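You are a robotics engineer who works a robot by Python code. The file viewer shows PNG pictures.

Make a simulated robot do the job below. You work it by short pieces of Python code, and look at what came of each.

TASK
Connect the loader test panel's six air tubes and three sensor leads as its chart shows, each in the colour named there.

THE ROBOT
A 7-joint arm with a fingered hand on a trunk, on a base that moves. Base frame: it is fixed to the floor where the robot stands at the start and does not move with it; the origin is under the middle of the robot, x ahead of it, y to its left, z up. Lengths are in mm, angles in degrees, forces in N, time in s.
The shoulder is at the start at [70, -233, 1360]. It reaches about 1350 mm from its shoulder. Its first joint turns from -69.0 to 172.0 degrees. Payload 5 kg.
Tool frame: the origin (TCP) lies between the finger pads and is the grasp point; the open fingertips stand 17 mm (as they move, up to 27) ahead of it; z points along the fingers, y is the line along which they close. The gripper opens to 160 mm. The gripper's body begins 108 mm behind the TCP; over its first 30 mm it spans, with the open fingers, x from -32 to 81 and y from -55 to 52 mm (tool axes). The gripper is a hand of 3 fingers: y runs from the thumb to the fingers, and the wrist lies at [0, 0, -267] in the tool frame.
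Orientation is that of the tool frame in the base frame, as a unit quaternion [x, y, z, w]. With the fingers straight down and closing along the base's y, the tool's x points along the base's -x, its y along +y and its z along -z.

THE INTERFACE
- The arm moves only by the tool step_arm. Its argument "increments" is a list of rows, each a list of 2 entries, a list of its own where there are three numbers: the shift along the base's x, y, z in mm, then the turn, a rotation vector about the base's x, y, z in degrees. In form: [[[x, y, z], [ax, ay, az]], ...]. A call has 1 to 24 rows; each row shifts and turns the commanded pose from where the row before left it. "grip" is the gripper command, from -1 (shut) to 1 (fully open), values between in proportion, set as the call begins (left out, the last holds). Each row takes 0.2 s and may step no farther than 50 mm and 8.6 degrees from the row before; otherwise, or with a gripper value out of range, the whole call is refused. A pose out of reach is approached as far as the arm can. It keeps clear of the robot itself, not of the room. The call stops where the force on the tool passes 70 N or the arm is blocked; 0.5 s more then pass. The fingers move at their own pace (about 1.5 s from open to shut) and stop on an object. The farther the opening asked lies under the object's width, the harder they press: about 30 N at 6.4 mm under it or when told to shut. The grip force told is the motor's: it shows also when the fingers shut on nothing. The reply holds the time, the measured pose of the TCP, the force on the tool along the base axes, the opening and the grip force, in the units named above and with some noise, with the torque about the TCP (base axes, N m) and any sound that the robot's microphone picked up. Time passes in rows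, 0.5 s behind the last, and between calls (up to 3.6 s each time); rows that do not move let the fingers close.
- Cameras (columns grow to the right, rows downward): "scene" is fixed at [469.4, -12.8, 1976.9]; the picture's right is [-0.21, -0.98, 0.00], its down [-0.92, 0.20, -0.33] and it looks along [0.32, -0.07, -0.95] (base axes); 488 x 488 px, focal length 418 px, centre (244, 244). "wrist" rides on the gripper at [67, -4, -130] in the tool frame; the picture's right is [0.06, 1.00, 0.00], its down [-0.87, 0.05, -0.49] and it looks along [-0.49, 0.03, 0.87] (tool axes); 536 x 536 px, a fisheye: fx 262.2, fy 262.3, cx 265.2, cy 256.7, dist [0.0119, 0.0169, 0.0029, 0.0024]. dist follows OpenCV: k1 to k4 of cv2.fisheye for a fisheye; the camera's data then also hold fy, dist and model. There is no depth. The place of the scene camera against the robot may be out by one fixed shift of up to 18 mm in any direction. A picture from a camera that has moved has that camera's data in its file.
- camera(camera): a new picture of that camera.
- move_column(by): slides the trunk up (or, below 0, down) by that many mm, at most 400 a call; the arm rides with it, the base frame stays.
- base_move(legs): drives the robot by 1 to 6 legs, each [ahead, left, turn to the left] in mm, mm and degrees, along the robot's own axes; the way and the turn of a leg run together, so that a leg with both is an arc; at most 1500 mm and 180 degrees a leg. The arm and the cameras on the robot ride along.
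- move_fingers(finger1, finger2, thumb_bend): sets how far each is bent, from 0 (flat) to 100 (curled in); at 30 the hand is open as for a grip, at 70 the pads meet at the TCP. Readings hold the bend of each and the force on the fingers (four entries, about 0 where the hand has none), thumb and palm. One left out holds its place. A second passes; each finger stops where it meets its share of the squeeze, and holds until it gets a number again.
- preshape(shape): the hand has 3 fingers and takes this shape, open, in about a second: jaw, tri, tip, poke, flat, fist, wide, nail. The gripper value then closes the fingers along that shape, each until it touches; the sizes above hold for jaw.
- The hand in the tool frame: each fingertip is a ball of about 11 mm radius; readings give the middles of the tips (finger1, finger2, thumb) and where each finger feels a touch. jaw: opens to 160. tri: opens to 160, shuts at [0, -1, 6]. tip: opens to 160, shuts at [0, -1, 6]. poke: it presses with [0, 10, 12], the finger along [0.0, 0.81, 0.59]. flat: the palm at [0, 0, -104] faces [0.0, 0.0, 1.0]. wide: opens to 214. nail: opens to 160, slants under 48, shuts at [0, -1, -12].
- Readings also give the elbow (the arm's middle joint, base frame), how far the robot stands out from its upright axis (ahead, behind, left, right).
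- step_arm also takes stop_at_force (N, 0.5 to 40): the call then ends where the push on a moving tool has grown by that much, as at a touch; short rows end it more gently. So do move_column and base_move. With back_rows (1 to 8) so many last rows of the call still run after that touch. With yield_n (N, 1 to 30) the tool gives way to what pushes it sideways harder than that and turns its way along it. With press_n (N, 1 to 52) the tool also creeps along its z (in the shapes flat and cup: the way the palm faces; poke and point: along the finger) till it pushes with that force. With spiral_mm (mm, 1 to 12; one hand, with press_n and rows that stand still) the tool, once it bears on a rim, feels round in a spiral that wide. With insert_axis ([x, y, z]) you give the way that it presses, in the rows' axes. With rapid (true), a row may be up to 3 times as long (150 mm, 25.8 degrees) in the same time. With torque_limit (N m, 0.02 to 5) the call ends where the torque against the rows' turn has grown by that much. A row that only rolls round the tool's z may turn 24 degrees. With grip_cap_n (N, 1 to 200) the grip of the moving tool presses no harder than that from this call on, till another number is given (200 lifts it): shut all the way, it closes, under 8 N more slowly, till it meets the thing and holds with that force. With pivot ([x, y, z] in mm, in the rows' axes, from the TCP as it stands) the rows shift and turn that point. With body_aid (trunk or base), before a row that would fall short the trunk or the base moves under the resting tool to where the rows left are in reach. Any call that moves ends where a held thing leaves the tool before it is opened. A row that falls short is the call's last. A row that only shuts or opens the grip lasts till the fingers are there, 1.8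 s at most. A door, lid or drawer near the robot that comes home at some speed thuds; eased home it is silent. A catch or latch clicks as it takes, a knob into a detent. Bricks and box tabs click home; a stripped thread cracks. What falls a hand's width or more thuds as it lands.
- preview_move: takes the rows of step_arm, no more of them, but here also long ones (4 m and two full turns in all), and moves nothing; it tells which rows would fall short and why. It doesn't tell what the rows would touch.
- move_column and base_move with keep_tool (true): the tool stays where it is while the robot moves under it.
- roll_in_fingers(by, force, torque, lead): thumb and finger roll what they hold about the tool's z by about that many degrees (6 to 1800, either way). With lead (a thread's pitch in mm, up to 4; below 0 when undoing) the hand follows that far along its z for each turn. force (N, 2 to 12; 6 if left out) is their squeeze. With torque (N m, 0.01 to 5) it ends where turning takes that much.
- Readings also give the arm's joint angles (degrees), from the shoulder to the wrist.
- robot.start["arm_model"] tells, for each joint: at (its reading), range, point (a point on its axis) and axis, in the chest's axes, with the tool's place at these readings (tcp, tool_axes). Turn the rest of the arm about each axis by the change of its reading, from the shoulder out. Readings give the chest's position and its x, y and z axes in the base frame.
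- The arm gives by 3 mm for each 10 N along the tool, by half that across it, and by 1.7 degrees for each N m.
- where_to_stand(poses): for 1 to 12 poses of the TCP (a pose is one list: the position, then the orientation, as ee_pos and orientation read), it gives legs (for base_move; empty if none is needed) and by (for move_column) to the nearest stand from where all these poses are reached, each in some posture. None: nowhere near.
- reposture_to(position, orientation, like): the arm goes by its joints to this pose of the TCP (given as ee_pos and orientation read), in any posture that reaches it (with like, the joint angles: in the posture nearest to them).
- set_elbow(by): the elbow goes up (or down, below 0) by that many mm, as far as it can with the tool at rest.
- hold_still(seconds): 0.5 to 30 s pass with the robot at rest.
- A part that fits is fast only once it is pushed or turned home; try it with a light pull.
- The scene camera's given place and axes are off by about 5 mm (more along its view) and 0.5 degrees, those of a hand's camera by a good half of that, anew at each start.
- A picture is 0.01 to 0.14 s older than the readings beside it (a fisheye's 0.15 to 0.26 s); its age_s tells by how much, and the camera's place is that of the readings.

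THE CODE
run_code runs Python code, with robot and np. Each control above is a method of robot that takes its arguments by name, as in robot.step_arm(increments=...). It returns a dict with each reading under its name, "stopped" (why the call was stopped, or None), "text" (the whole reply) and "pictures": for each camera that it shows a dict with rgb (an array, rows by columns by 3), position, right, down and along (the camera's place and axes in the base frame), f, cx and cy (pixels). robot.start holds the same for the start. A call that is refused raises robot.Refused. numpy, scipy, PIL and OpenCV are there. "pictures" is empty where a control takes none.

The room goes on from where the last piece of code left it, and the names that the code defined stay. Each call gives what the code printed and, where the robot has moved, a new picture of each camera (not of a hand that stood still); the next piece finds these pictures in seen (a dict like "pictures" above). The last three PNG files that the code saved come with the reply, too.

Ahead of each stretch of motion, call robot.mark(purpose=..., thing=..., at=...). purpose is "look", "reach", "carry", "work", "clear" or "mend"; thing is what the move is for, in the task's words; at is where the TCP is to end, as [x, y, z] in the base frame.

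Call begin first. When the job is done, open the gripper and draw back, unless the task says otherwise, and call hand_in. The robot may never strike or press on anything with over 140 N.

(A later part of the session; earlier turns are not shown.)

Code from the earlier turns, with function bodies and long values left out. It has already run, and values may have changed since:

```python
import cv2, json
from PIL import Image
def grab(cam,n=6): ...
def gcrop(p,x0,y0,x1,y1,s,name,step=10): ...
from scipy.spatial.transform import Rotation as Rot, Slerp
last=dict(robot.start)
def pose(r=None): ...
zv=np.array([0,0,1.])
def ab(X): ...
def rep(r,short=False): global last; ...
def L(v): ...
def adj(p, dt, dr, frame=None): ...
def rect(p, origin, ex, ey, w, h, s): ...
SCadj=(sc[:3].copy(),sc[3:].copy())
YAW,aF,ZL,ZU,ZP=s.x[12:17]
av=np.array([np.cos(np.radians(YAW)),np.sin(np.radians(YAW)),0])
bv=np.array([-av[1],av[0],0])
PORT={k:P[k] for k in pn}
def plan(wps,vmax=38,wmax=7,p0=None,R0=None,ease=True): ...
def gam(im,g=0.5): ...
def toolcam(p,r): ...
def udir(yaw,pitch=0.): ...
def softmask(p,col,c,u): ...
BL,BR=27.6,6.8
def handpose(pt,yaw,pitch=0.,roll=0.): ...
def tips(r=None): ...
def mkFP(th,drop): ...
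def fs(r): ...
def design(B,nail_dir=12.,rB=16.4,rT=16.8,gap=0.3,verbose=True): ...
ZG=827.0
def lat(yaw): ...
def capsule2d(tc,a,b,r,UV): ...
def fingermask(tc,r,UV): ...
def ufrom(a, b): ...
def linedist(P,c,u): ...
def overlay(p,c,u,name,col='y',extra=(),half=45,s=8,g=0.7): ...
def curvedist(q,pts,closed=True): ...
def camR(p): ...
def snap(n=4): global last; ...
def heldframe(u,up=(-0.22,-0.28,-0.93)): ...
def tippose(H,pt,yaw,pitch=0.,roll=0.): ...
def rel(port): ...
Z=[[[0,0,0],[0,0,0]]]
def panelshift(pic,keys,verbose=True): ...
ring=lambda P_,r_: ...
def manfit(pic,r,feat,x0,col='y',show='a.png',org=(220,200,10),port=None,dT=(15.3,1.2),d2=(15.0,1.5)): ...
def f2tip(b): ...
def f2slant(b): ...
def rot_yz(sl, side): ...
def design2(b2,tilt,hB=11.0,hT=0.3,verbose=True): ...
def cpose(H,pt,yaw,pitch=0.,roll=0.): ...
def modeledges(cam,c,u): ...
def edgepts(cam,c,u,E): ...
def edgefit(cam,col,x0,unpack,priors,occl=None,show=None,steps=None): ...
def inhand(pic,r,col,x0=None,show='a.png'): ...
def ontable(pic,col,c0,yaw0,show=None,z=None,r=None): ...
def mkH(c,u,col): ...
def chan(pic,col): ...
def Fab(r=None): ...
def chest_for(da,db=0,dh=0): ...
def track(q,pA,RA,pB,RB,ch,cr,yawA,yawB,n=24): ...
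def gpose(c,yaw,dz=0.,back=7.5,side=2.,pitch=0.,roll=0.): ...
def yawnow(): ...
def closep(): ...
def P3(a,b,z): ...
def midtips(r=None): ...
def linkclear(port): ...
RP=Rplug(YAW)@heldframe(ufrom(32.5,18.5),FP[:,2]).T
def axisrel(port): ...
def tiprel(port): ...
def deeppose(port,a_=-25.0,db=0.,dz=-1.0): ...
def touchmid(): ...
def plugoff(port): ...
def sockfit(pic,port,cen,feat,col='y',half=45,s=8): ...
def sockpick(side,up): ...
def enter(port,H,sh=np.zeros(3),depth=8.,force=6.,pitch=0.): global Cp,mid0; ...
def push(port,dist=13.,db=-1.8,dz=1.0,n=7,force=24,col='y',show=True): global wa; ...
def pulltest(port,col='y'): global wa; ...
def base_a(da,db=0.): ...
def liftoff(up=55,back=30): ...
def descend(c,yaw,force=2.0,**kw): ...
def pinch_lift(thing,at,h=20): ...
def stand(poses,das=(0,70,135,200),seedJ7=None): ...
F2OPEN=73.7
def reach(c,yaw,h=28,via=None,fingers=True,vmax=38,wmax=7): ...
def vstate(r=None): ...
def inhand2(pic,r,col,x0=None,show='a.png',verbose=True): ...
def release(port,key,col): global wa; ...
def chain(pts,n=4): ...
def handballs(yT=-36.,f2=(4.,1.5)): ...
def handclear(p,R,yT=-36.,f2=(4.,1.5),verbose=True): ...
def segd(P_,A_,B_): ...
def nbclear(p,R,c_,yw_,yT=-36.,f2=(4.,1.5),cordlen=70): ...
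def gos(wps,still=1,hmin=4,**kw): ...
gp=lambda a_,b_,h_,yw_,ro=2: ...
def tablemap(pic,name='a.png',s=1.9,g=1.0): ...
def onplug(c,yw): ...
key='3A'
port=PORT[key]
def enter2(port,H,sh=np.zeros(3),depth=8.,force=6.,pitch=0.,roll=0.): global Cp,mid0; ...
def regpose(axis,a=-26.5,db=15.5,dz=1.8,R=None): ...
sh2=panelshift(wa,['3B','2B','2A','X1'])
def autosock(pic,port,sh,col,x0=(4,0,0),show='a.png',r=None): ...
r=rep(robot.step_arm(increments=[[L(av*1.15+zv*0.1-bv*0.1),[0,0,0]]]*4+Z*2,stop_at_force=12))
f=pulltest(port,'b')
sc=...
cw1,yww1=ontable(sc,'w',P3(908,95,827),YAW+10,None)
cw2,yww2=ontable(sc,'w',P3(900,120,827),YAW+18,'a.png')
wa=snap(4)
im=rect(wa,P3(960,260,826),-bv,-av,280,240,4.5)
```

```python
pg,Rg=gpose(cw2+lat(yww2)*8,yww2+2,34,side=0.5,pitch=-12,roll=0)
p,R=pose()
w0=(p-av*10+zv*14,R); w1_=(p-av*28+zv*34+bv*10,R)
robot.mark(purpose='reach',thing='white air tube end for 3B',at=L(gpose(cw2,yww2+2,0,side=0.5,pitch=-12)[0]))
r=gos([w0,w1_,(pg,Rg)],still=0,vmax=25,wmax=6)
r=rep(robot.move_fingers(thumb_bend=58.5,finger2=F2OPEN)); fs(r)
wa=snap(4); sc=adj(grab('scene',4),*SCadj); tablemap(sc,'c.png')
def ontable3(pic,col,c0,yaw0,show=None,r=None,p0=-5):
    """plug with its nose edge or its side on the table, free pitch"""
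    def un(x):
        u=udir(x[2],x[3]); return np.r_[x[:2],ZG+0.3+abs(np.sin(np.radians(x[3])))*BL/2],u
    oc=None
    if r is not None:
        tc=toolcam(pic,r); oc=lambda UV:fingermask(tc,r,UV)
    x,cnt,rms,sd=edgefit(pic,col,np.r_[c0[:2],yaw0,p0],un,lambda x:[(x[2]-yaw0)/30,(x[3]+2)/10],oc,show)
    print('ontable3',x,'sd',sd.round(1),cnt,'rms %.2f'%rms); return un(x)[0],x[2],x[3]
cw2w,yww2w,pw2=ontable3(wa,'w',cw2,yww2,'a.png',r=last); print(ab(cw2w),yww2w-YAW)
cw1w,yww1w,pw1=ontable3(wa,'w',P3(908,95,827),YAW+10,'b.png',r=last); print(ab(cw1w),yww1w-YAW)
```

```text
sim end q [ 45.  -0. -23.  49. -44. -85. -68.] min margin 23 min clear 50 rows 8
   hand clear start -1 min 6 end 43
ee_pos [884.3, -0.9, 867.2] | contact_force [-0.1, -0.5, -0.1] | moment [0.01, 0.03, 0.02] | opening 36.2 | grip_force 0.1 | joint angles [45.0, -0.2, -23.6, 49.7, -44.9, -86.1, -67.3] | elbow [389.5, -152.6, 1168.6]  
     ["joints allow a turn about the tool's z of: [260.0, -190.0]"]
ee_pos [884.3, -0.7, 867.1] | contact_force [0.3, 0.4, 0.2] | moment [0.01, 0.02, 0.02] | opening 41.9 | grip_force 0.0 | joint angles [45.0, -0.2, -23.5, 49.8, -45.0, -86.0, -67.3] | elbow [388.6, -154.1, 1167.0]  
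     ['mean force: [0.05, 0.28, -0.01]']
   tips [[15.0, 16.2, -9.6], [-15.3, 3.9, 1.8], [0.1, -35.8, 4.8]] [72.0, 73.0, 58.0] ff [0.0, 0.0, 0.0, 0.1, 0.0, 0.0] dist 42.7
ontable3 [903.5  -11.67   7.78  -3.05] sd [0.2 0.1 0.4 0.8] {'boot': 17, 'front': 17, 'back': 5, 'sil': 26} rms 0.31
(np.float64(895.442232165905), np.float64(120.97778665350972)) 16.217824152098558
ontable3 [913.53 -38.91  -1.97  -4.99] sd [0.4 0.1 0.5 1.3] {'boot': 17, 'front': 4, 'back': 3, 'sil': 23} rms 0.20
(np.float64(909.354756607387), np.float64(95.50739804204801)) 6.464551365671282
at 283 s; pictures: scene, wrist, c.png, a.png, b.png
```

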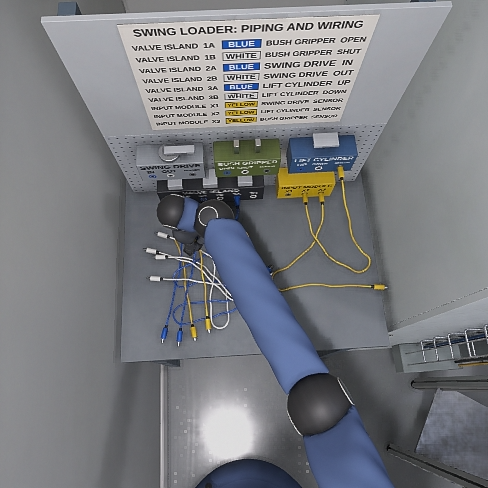

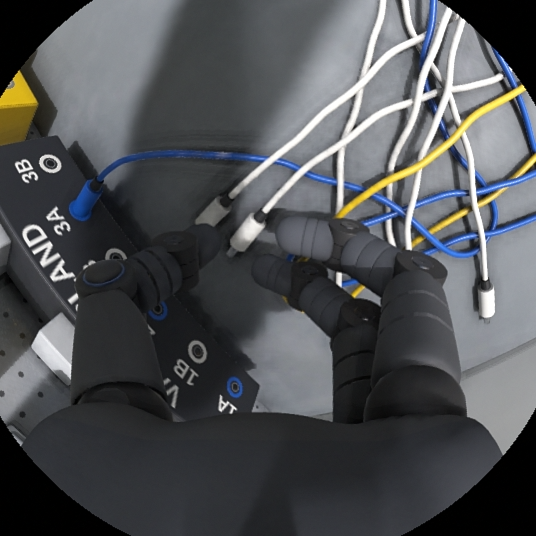

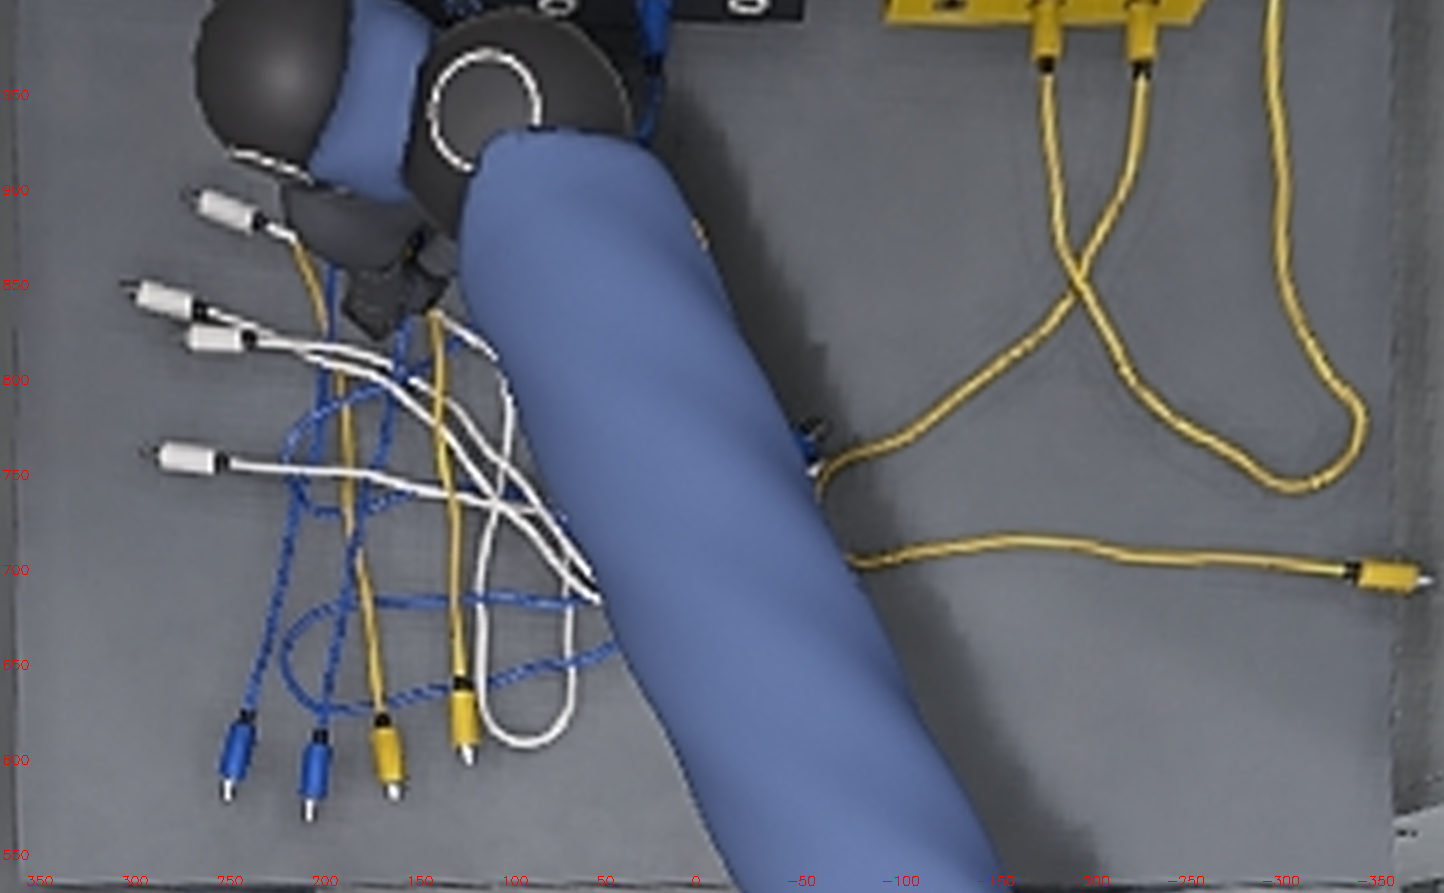

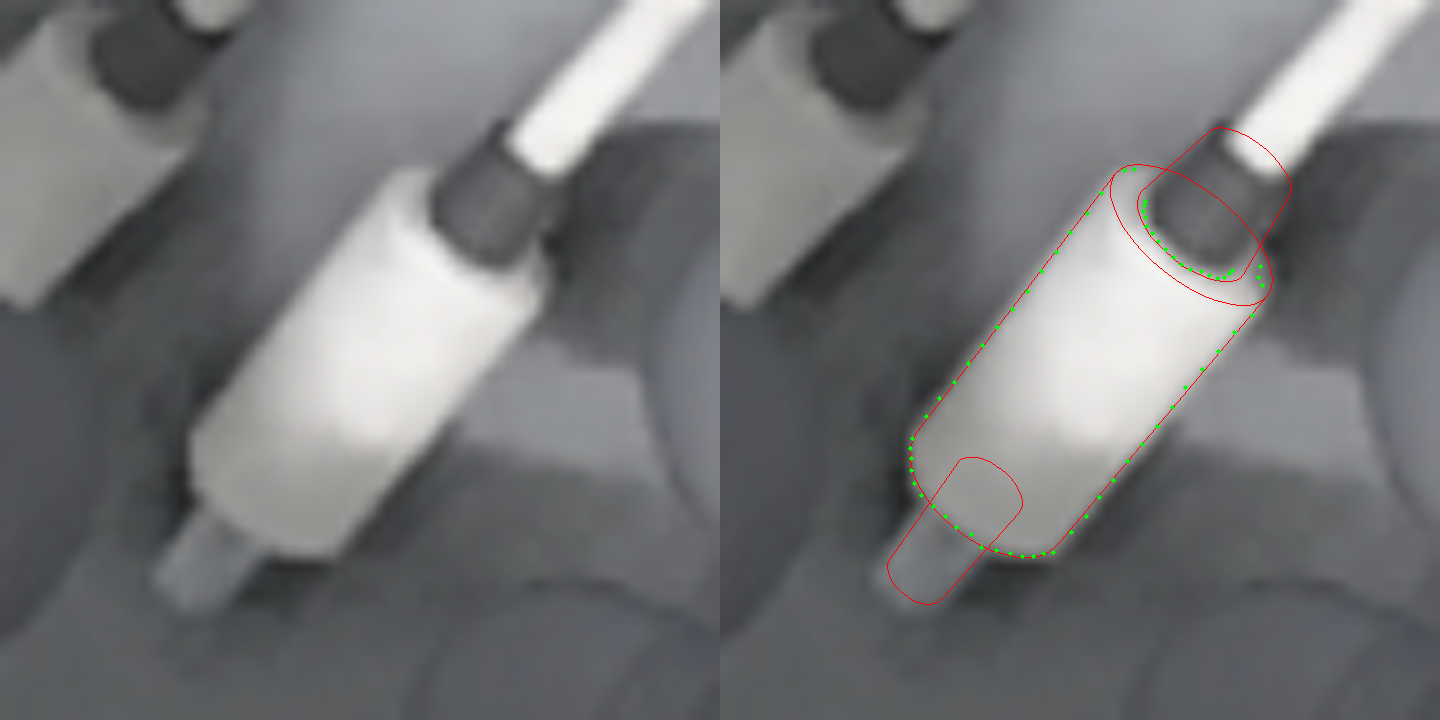

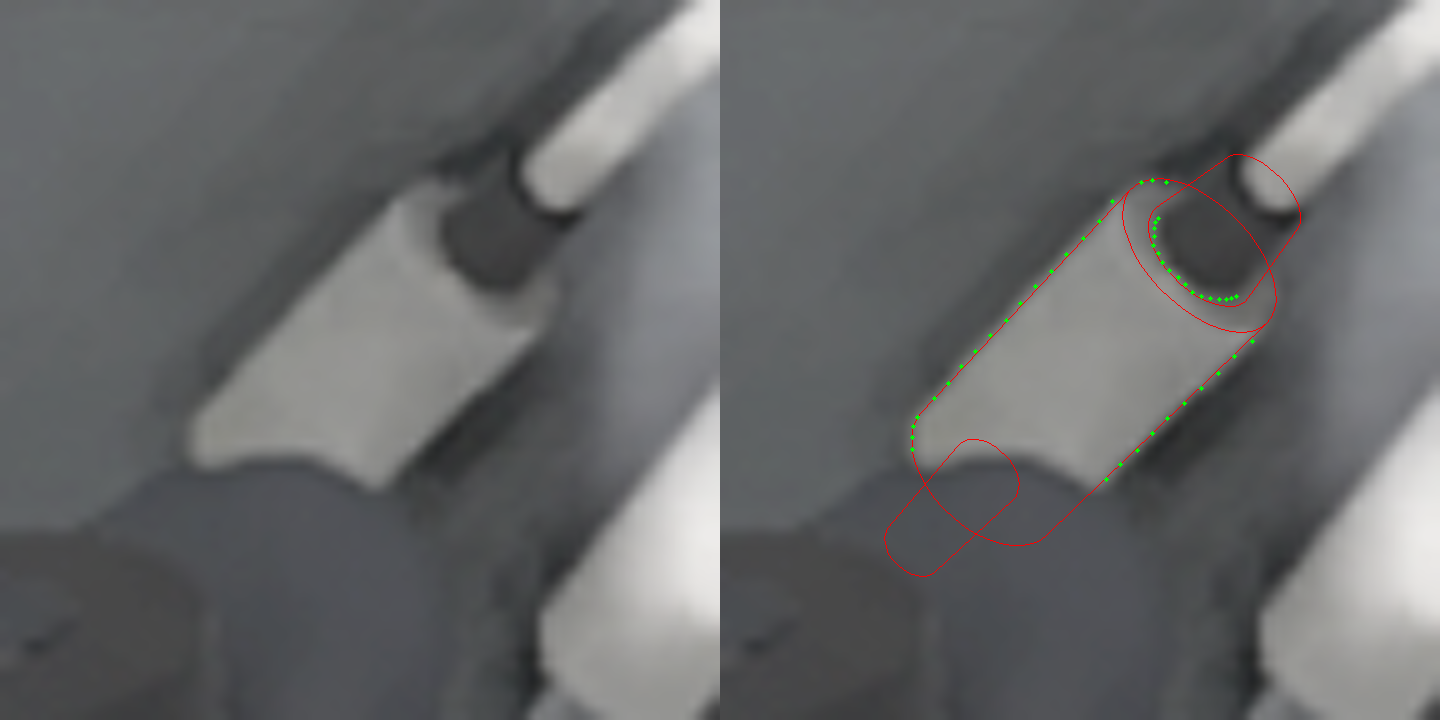

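```python
yg=yww2w+2; kw=dict(side=0.5,pitch=-10,roll=0)
c0=np.r_[cw2w[:2],827]
for d in [14,12,10,8,6,4,2,0]:
    o=[]
    for h in [14,11,8,5,2]:
        pg,Rg=gpose(c0+lat(yg)*d,yg,h,**kw)
        o.append((nbclear(pg,Rg,cw2w,yww2w)['th'][0],nbclear(pg,Rg,cw1w,yww1w)['th'][0]))
    print(d,o)
# footprint on the table map
pg,Rg=gpose(c0,yg,0,**kw)
s=4.5; im=gam(rect(wa,P3(960,260,830),-bv,-av,280,240,s),0.8).copy()
for k,bs in handballs(-36.,(4.,1.5)).items():
    for q_,r_ in bs:
        X=pg+Rg@q_
        if X[2]-r_<836:
            a_,b_=ab(X); cv2.circle(im,(int((260-b_)*s),int((960-a_)*s)),int(max(r_,1)*s),(255,0,0) if X[2]-r_<829 else (0,255,0),1)
Image.fromarray(im).save('a.png')
```

```text
14 [(5.7, 4.9), (3.0, 2.5), (0.4, 0.4), (-2.0, -1.0), (-4.3, -1.2)]
12 [(6.6, 4.0), (4.0, 1.3), (1.6, -1.1), (-0.7, -2.8), (-2.8, -3.1)]
10 [(7.6, 3.4), (5.2, 0.5), (2.8, -2.2), (0.7, -4.6), (-1.2, -5.0)]
8 [(8.8, 3.1), (6.4, 0.1), (4.2, -2.8), (2.2, -5.8), (0.5, -6.5)]
6 [(10.0, 3.2), (7.8, 0.2), (5.7, -2.7), (3.8, -5.5), (2.2, -6.1)]
4 [(11.3, 3.6), (9.2, 0.8), (7.2, -1.9), (5.5, -4.0), (4.0, -6.5)]
2 [(12.7, 3.7), (10.7, 0.8), (8.8, -2.1), (7.2, -4.9), (5.8, -7.6)]
0 [(14.1, 3.3), (12.2, 0.4), (10.5, -2.6), (8.9, -5.5), (7.6, -8.4)]
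at 283 s; pictures: a.png
```

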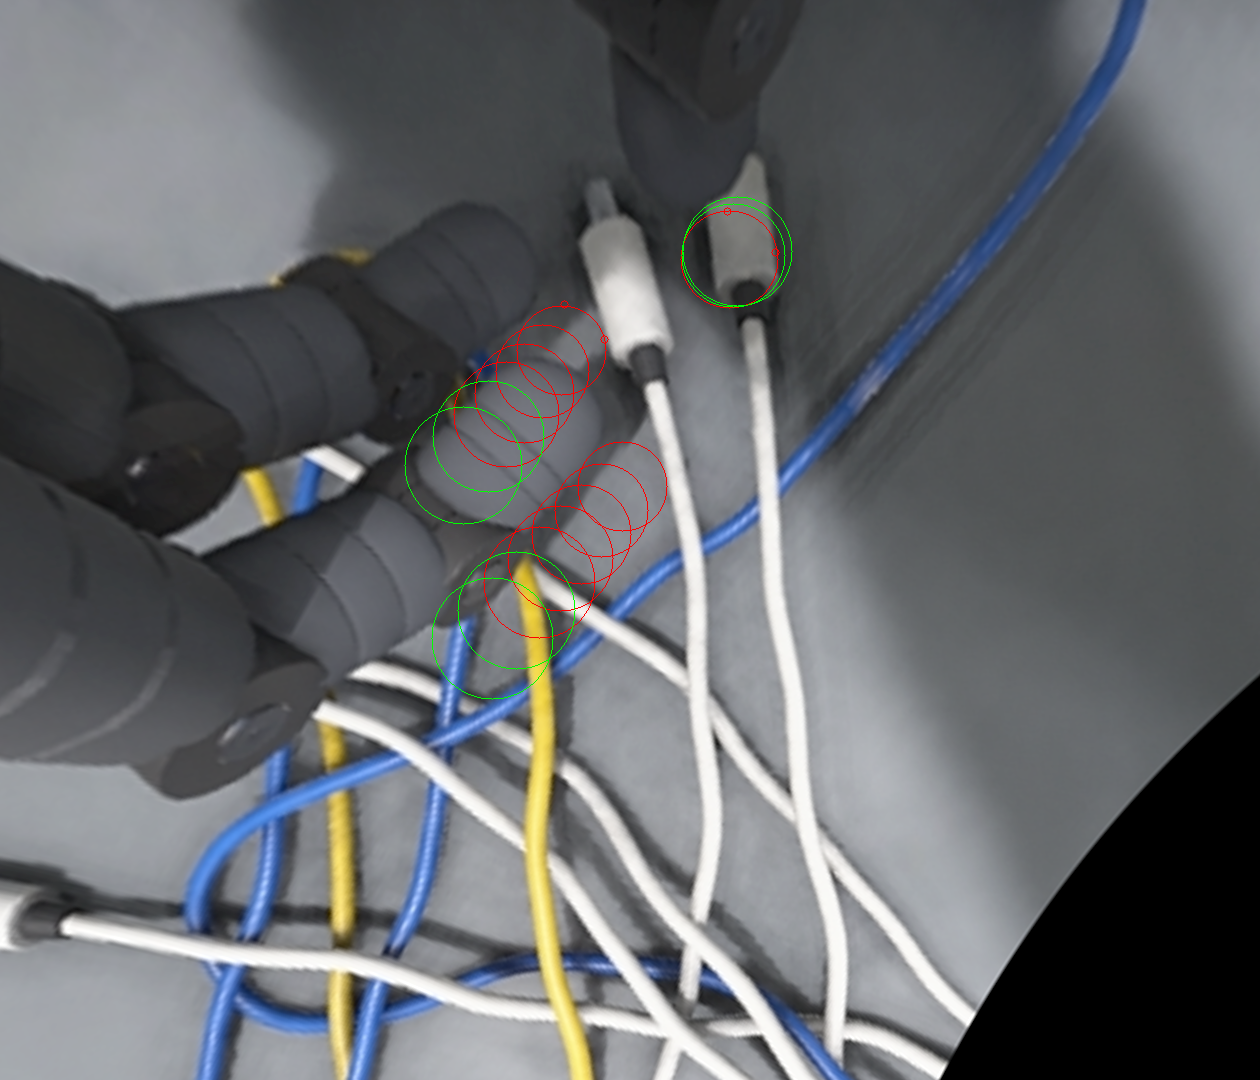

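```python
r=rep(robot.move_fingers(thumb_bend=62)); fs(r)
yT=last['fingertips'][2][1]
for d in [10,8,6,4,2,0]:
    print(d,[(nbclear(*gpose(c0+lat(yg)*d,yg,h,**kw),cw2w,yww2w,yT)['th'][0],nbclear(*gpose(c0+lat(yg)*d,yg,h,**kw),cw1w,yww1w,yT)['th'][0]) for h in [14,11,8,5,2]])
p,R=pose(); pg,Rg=gpose(c0+lat(yg)*8,yg,34,**kw); print(pg-p)
```

```text
ee_pos [884.3, -0.8, 867.0] | contact_force [-0.3, 0.8, 0.2] | moment [-0.03, -0.02, -0.03] | opening 34.3 | grip_force 0.0 | joint angles [45.0, -0.2, -23.5, 49.8, -45.0, -86.0, -67.3] | elbow [388.6, -154.1, 1167.0]  
     ['mean force: [-0.14, -0.34, -0.21]']
   tips [[15.0, 16.2, -9.6], [-15.3, 3.9, 1.8], [-0.3, -28.3, 5.3]] [72.0, 73.0, 62.0] ff [0.1, 0.0, 0.0, 0.0, 0.0, 0.0] dist 35.7
10 [(3.0, 5.1), (0.3, 3.2), (-2.4, 1.9), (-5.0, 1.5), (-7.3, 1.9)]
8 [(3.8, 3.8), (1.2, 1.7), (-1.4, 0.1), (-3.7, -0.4), (-5.8, 0.2)]
6 [(4.8, 2.7), (2.3, 0.3), (-0.1, -1.5), (-2.3, -2.2), (-4.2, -1.5)]
4 [(5.9, 2.0), (3.5, -0.7), (1.2, -2.9), (-0.8, -3.9), (-2.5, -3.2)]
2 [(7.0, 1.6), (4.8, -1.2), (2.7, -3.7), (0.8, -5.0), (-0.7, -4.9)]
0 [(8.3, 1.6), (6.2, -1.2), (4.2, -3.6), (2.5, -4.8), (1.1, -6.5)]
[-2.28  0.64 -1.49]
at 284 s; pictures: scene, wrist
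```

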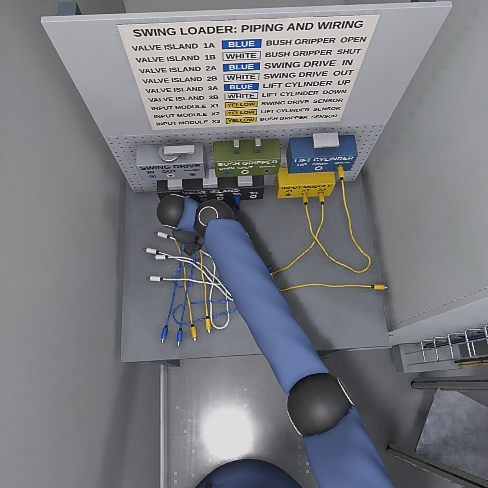

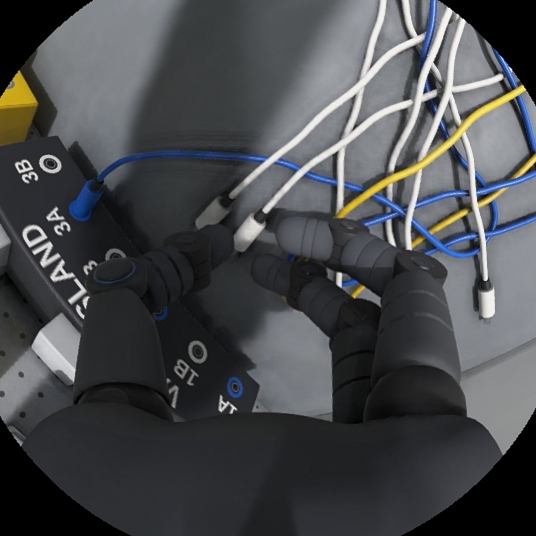

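```python
wps=[gpose(c0+lat(yg)*d,yg,h,**kw) for d,h in [(8.5,18),(8.2,8.5),(4.5,5.5),(0.5,3)]]
rows,X,Q=plan(wps,vmax=4,wmax=3,ease=False)
rows+=[[[0,0,-1.1],[0,0,0]]]*4
print(robot.preview_move(increments=rows)['text'][:60],len(rows))
r=rep(robot.step_arm(increments=rows,stop_at_force=2.5)); fs(r)
pg,Rg=gpose(c0,yg,0,**kw); e=pose()[0]-pg; print('err s,l,z',e@udir(yg),e@lat(yg),e[2])
wa=snap(3); c2,y2_,_=ontable3(wa,'w',cw2w,yww2w,'b.png',r=last); onplug(c2,y2_)
Image.fromarray(wa['rgb'][120:380,130:390]).resize((1040,1040),Image.BICUBIC).save('a.png')
```

```text
every row is in reach
fingertips at the last pose, as now be 14
ee_pos [884.3, -8.5, 834.8] | contact_force [0.0, 0.9, 2.0] | moment [0.06, 0.05, 0.02] | opening 34.2 | grip_force 0.1 | joint angles [43.8, 1.6, -27.2, 49.6, -41.2, -80.9, -68.8] | elbow [381.7, -169.7, 1157.2] | STOP stopped in row 14: the force on the tool changed by as much as was asked; the commanded pose now lies on the row's line, as far along as the tool got
     ["joints allow a turn about the tool's z of: [230.0, -190.0]", "stopped in row 14: the force on the tool changed by as much as was asked; the commanded pose now lies on the row's line, as far along as the tool got"]
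   tips [[15.0, 16.2, -9.6], [-15.3, 3.9, 1.8], [-0.3, -28.3, 5.3]] [72.0, 73.0, 62.0] ff [0.1, 0.1, 0.0, 0.0, 0.0, 0.0] dist 35.7
err s,l,z 0.8298464024662074 -0.6014291953843035 3.294286385308169
ontable3 [906.46 -12.38   7.05  -3.57] sd [0.2 0.1 0.3 0.6] {'boot': 17, 'front': 14, 'back': 6, 'sil': 17} rms 0.26
   f2 s,l,z [-9.8 17.6  2.1]  th [ -4.5 -17.5   6.5]  hand yaw off 2.9
at 287 s; pictures: scene, wrist, b.png, a.png
```

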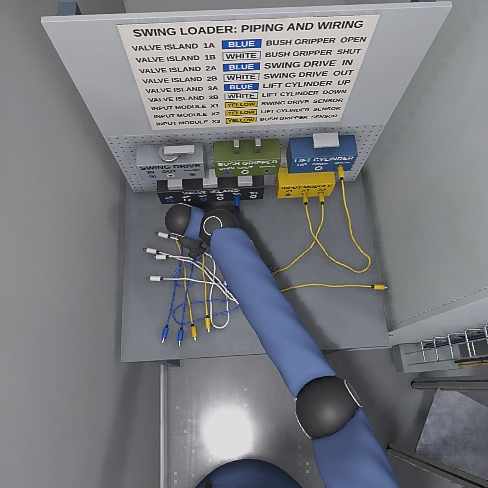

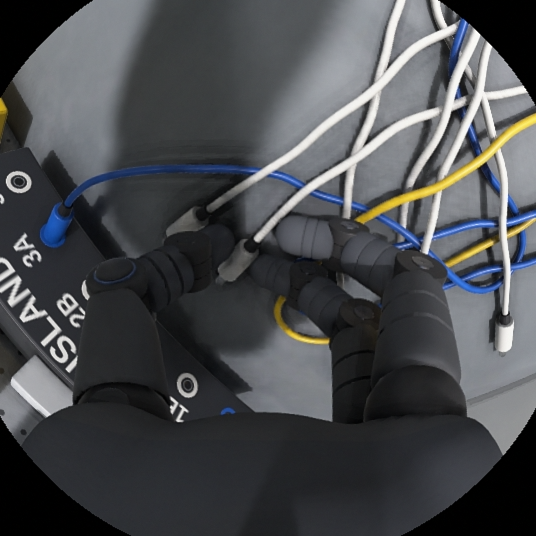

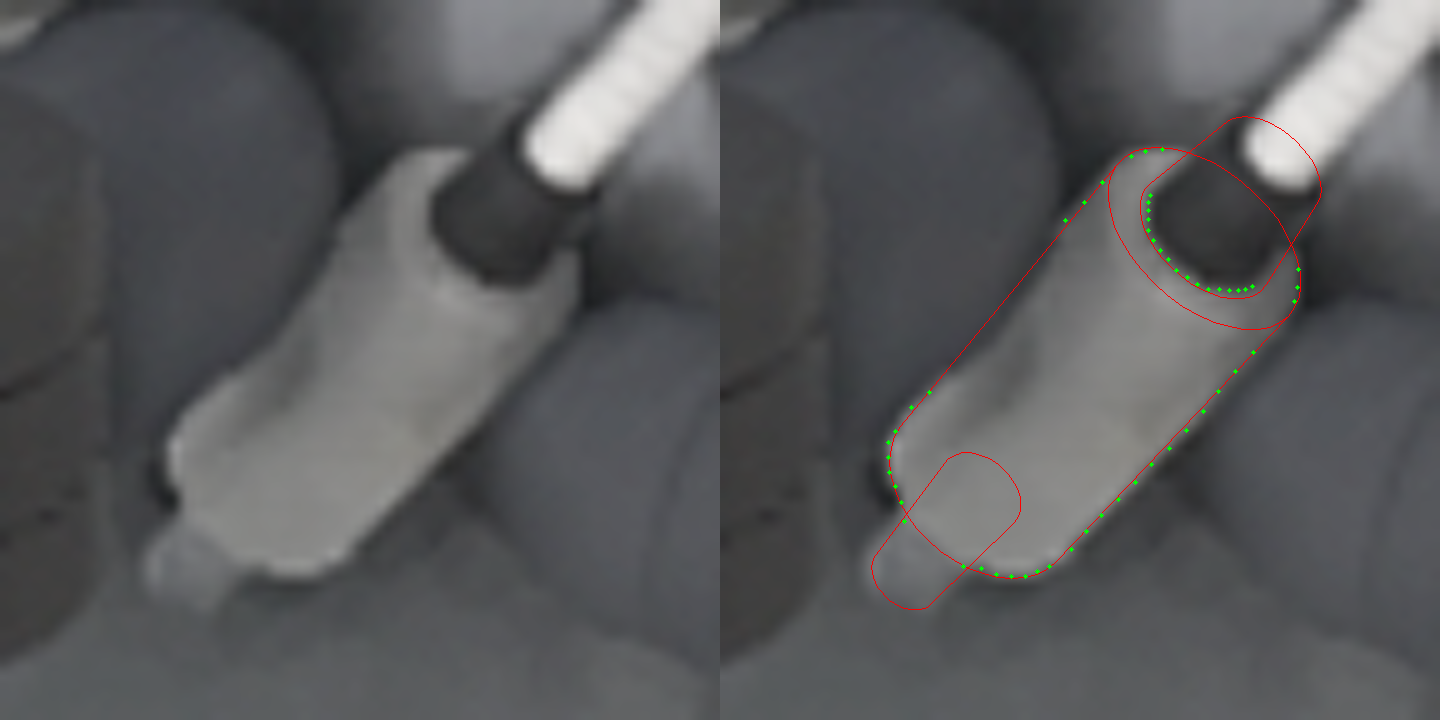

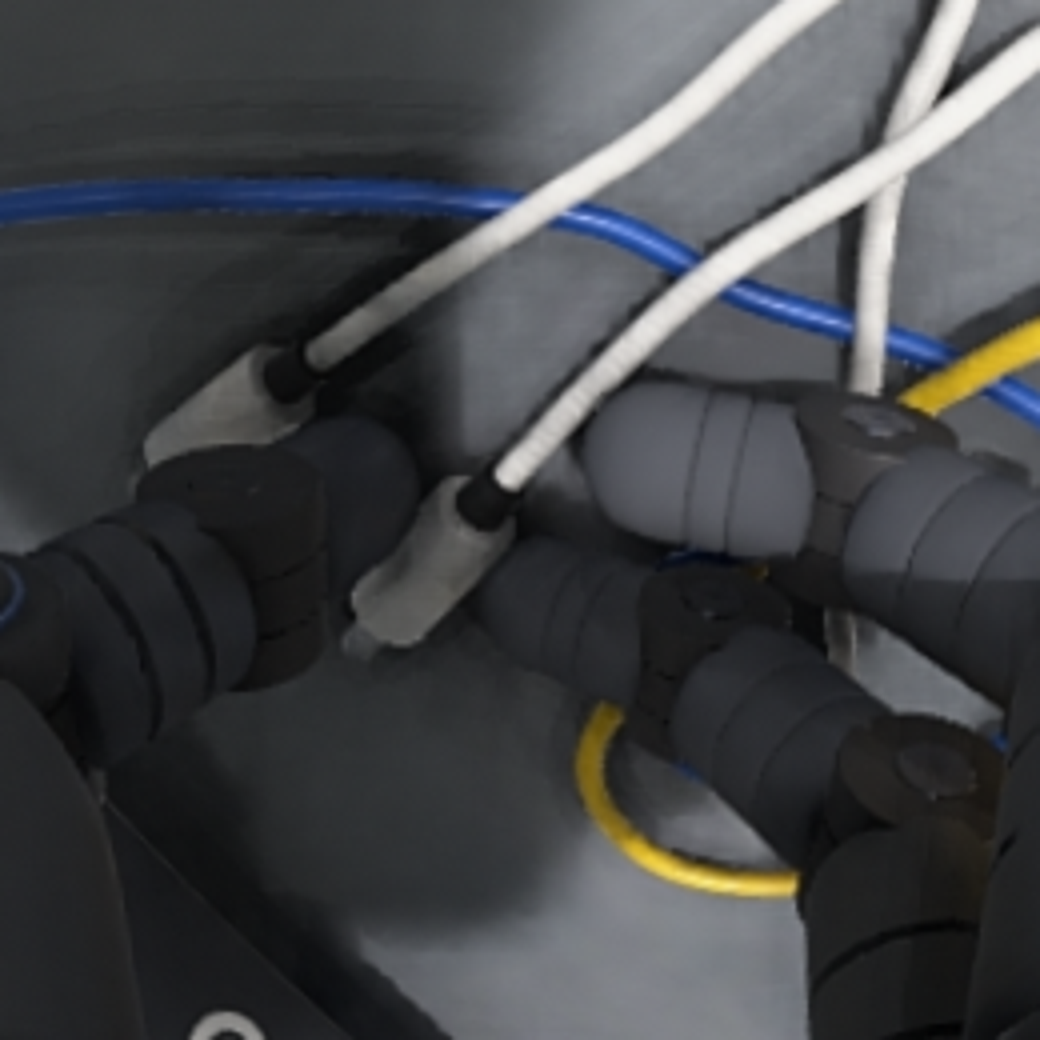

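```python
r=rep(robot.move_fingers(thumb_bend=67,finger2=79)); fs(r); vstate()
wa=snap(3); c,u,x=inhand2(wa,last,'w')
```

```text
ee_pos [883.9, -8.4, 834.6] | contact_force [2.4, -0.9, 4.0] | moment [0.01, -0.02, -0.04] | opening 23.0 | grip_force 19.4 | joint angles [43.8, 1.6, -27.3, 49.8, -41.1, -81.0, -68.7] | elbow [379.5, -169.3, 1158.1]  
     ['mean force: [0.59, -0.12, 2.38]', 'touch: [-, [-10.5, 3.5, 9.2], [-6.2, -7.6, 7.2]]']
   tips [[15.0, 16.2, -9.6], [-15.3, 8.3, 1.3], [0.5, -15.2, 5.1]] [72.0, 72.0, 68.0] ff [0.1, 19.8, 0.0, 0.0, 19.3, 0.0] dist 28.6
   dist 28.6  f2 touch offset [ 4.8 -4.8  7.9] 10.4  thumb offset [-6.7  7.6  2.1]
inhand c [-14.18  -7.43  10.72] phi,tilt [36.43  8.28] sd [0.69 0.13 1.08 0.56 0.98] dT 15.6 d2 15.6 dM 1.6 s_T -21.7 s_2 -23.5 tip [-35.12 -22.88  14.51] {'boot': 17, 'front': 10, 'back': 0, 'sil': 7} rms 0.35
at 289 s; pictures: scene, wrist, a.png
```

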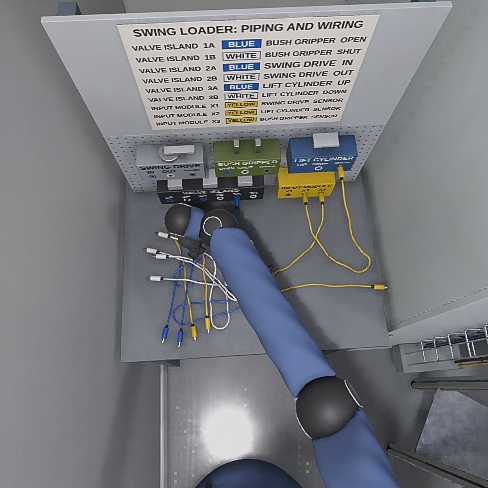

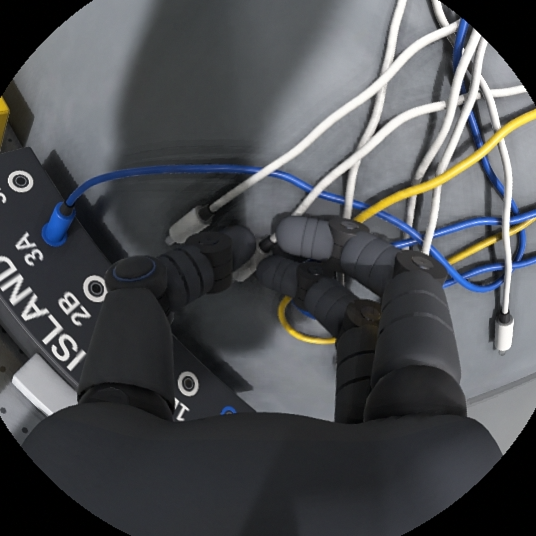

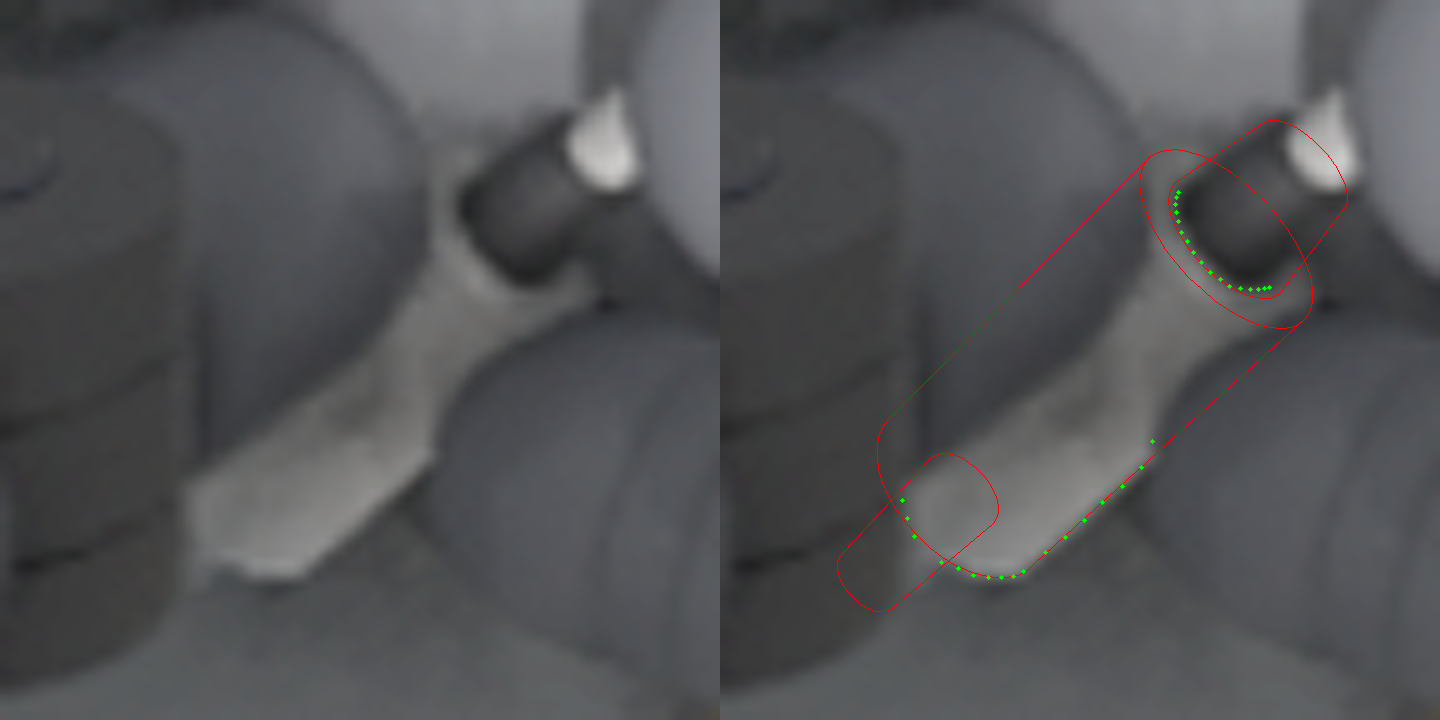

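```python
H=mkH(c,u,'w'); key='3B'; port=PORT[key]
def rollR(R,deg,pit=0.): return Rot.from_rotvec(av*np.radians(deg)).as_matrix()@Rot.from_rotvec(-bv*np.radians(pit)).as_matrix()@R
yT=last['fingertips'][2][1]; f2_=tuple(last['fingertips'][1][1:])
lk=np.array([-10.5,np.interp(yT,[-36,-22,-12],[-62,-53,-47]),-34])
nb=PORT['3A']-av*13.8
for rl in [0,8,14,20,26]:
    for pit in [0,5,10]:
        pg,Rg=tippose(H,port+av*14,YAW,pit,rl)
        print(rl,pit,'box',handclear(pg,Rg,yT,f2_,False),'link %.1f'%(-((pg+Rg@lk-port)@av)),nbclear(pg,Rg,nb,YAW,yT,f2_))
pg,Rg=tippose(H,port+av*14,YAW,0,0); rv=np.degrees(Rot.from_matrix(RP@Rg.T).as_rotvec()); print('RP rel',rv@av,rv@bv,rv[2])
```

```text
0 0 box -7.9 link -2.7 {'f1': (34.0, 14.5, 58.6), 'f2': (7.9, 9.5, 49.2), 'th': (43.8, 49.1, 49.9)}
0 5 box -3.2 link 1.8 {'f1': (33.2, 8.2, 52.7), 'f2': (6.2, 6.0, 46.1), 'th': (43.5, 48.7, 46.9)}
0 10 box 1.1 link 6.3 {'f1': (32.7, 0.8, 45.3), 'f2': (4.7, 1.9, 43.0), 'th': (43.4, 48.6, 43.9)}
8 0 box -3.5 link -2.7 {'f1': (36.4, 19.8, 59.0), 'f2': (12.1, 14.9, 49.9), 'th': (44.4, 49.7, 46.6)}
8 5 box 0.0 link 1.5 {'f1': (35.4, 13.9, 53.2), 'f2': (10.2, 11.4, 46.7), 'th': (44.3, 49.5, 43.6)}
8 10 box 3.4 link 5.5 {'f1': (34.8, 7.4, 47.3), 'f2': (8.6, 8.1, 43.7), 'th': (44.2, 49.5, 40.7)}
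14 0 box -3.5 link -2.7 {'f1': (38.2, 23.1, 59.1), 'f2': (15.2, 18.6, 50.4), 'th': (44.8, 50.1, 44.2)}
14 5 box 2.0 link 1.1 {'f1': (37.2, 18.0, 53.3), 'f2': (13.4, 15.5, 47.3), 'th': (44.7, 50.0, 41.2)}
14 10 box 4.6 link 4.9 {'f1': (36.5, 12.3, 47.4), 'f2': (11.7, 12.2, 44.2), 'th': (44.7, 50.0, 38.3)}
20 0 box -3.5 link -2.7 {'f1': (40.0, 26.4, 59.0), 'f2': (17.9, 22.1, 51.0), 'th': (45.0, 50.3, 42.0)}
20 5 box -0.5 link 0.8 {'f1': (39.0, 21.8, 53.2), 'f2': (16.3, 19.3, 47.9), 'th': (45.0, 50.3, 39.0)}
20 10 box 1.7 link 4.1 {'f1': (38.4, 16.8, 47.3), 'f2': (14.9, 16.2, 44.8), 'th': (45.1, 50.4, 36.1)}
26 0 box -6.6 link -2.7 {'f1': (41.8, 29.7, 58.8), 'f2': (20.7, 24.9, 51.6), 'th': (45.1, 50.4, 39.8)}
26 5 box -4.9 link 0.4 {'f1': (40.8, 25.1, 53.0), 'f2': (19.1, 22.8, 48.5), 'th': (45.2, 50.5, 36.8)}
26 10 box -2.5 link 3.3 {'f1': (40.2, 20.9, 47.1), 'f2': (17.7, 20.3, 45.4), 'th': (45.3, 50.7, 34.0)}
RP rel -0.2009054765765745 -10.743504312214778 -1.9029396337766336
at 289 s; pictures: none, as the robot has not moved
```

```python
robot.mark(purpose='carry',thing='white air tube end to 3B',at=L(tippose(H,port-av*20,YAW,3,12)[0]))
p,R=pose()
wps=[(p+zv*14-av*1,R),cpose(H,P3(892,100,875),YAW+10,0,4),cpose(H,P3(893,30,892),YAW+2,2,10),tippose(H,port-av*22,YAW,3,12)]
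r=gos(wps,still=2,vmax=24,wmax=6); fs(r); vstate()
wa=snap(3); c,u,x=inhand2(wa,last,'w',x0=x); H=mkH(c,u,'w'); rel(port)
sh=panelshift(wa,['3B','2B','2A','X1'])
sc=adj(grab('scene',4),*SCadj); tablemap(sc,'c.png')
```

```text
sim end q [ 39.   5.  -1.  58. -49. -83. -69.] min margin 23 min clear 57 rows 11
   hand clear start 51 min 31 end 31
ee_pos [892.1, -157.0, 880.4] | contact_force [-0.1, 2.0, 0.2] | moment [0.02, -0.01, 0.01] | opening 21.7 | grip_force 19.6 | joint angles [38.9, 4.8, -1.6, 58.7, -50.4, -83.7, -68.2] | elbow [347.8, -213.9, 1128.5]  
     ['mean force: [-0.43, 0.5, -0.47]', 'touch: [-, [-9.8, 4.3, 9.1], [-4.4, -6.5, 6.6]]', "joints allow a turn about the tool's z of: [350.0, -200.0]"]
   tips [[15.0, 16.2, -9.6], [-15.8, 9.2, 2.3], [-0.7, -14.2, 3.7]] [72.0, 72.0, 68.0] ff [0.1, 20.7, 0.0, 0.0, 17.1, 0.1] dist 27.9
   dist 27.9  f2 touch offset [ 6.  -4.9  6.8] 10.3  thumb offset [-3.7  7.7  2.9]
inhand c [-13.58  -4.06   8.29] phi,tilt [29.46  7.79] sd [0.73 0.16 1.19 0.62 1.34] dT 15.6 d2 13.7 dM 0.8 s_T -20.6 s_2 -19.2 tip [-36.27 -16.88  11.85] {'boot': 9, 'front': 9, 'back': 3, 'sil': 5} rms 0.49
   tip rel. port: along -26.4 left 4.5 up 1.4 | yaw 6.9 pitch 3.5
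   panel shift a,b,z [ 1.16  0.98 -1.28] sd [0.16 0.09 0.14] ['2B', 'X1'] cost 2.0
at 292 s; pictures: scene, wrist, a.png, c.png
```

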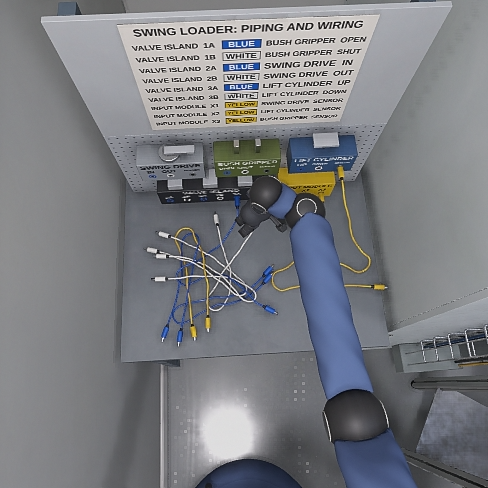

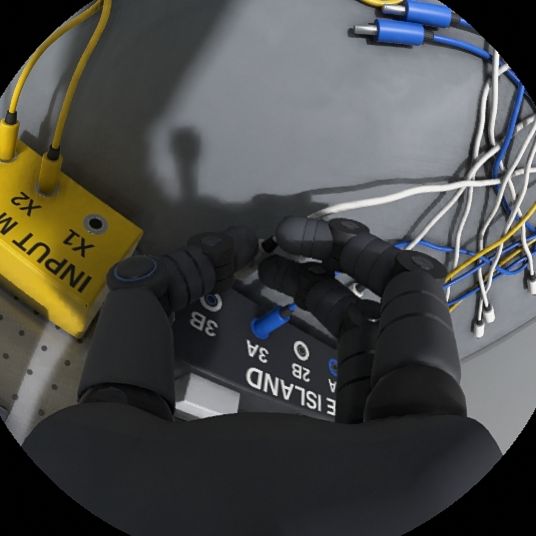

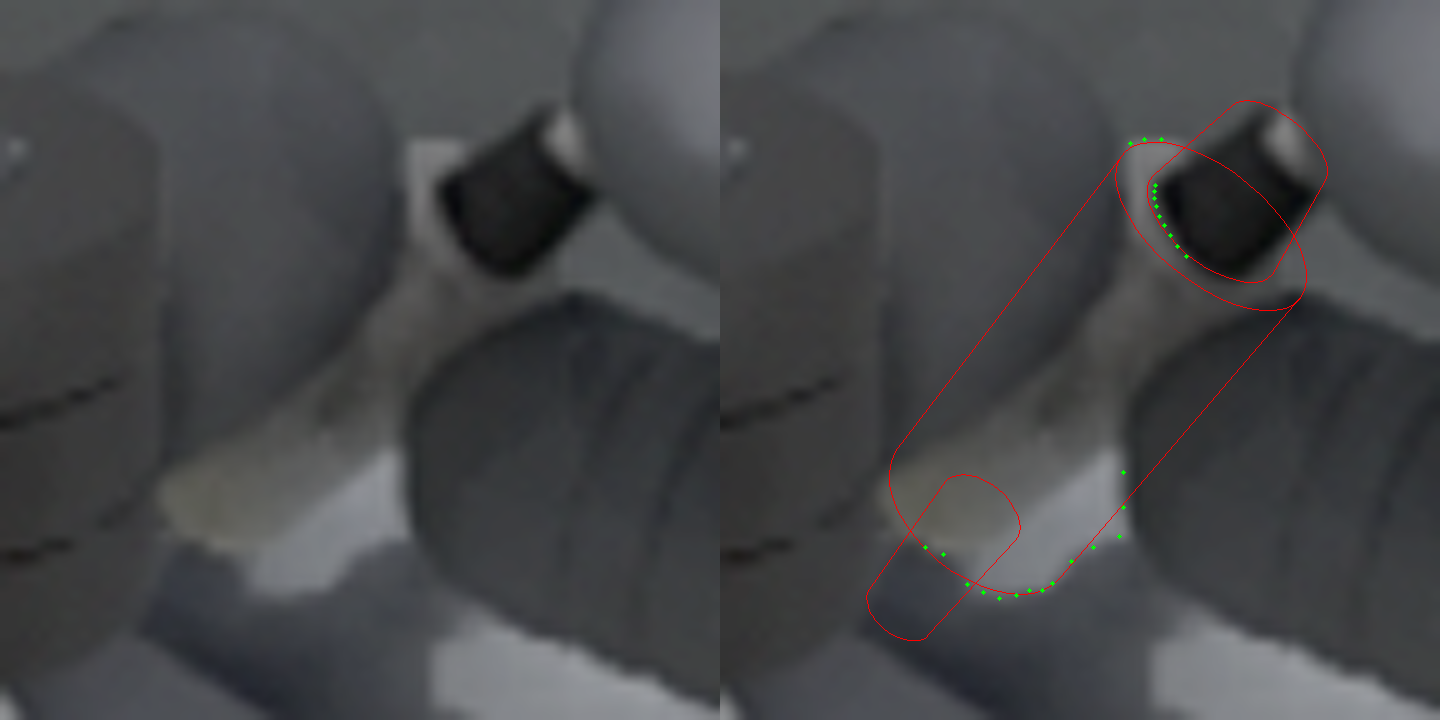

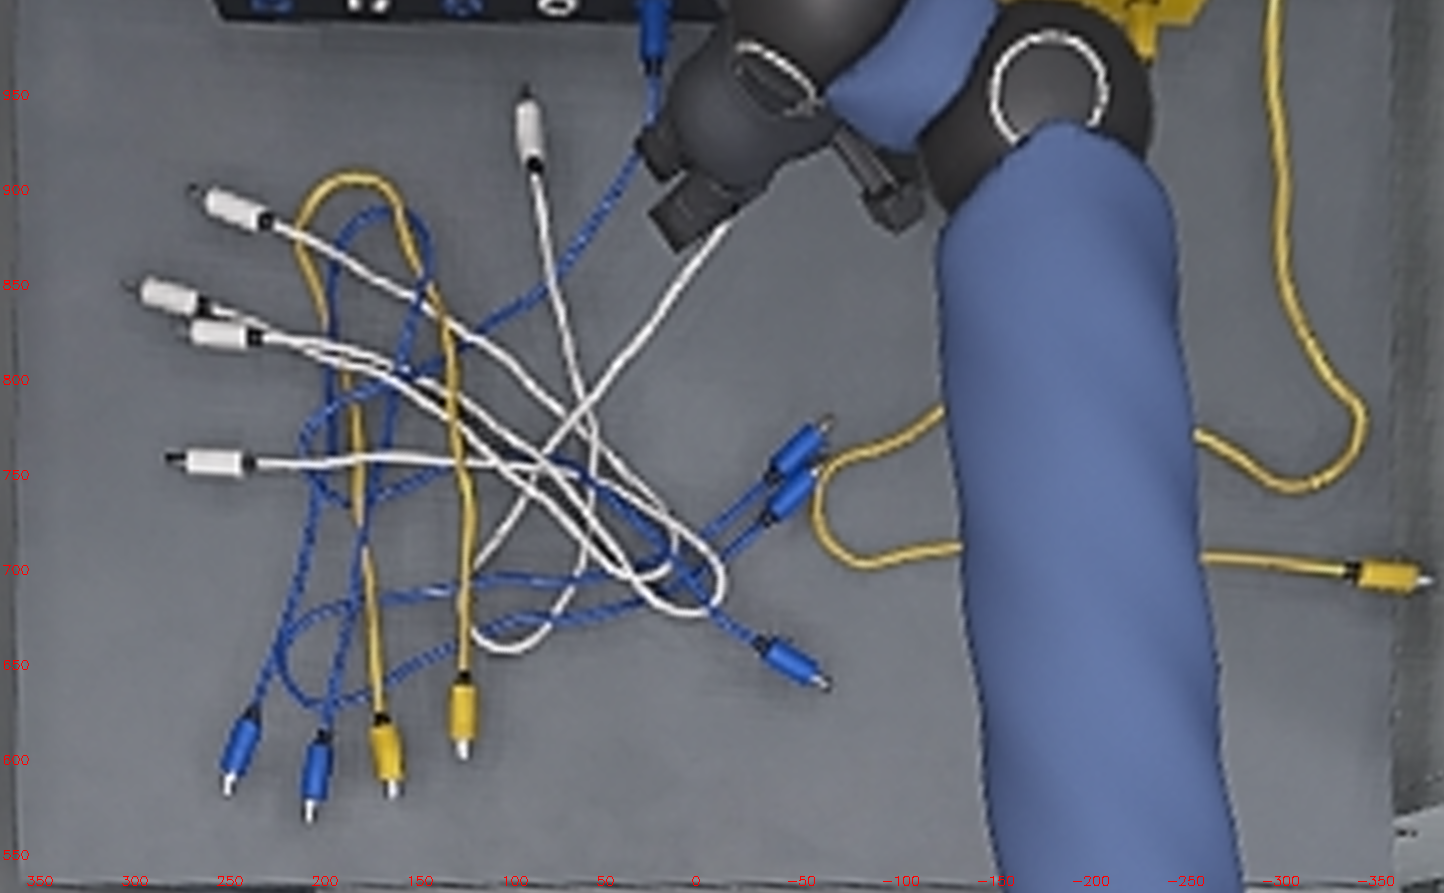

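```python
wa=snap(8)
im=gam(wa['rgb'],0.6)
gcrop(im,215,225,290,300,14,'a.png',5)
```

```text
at 292 s; pictures: a.png
```

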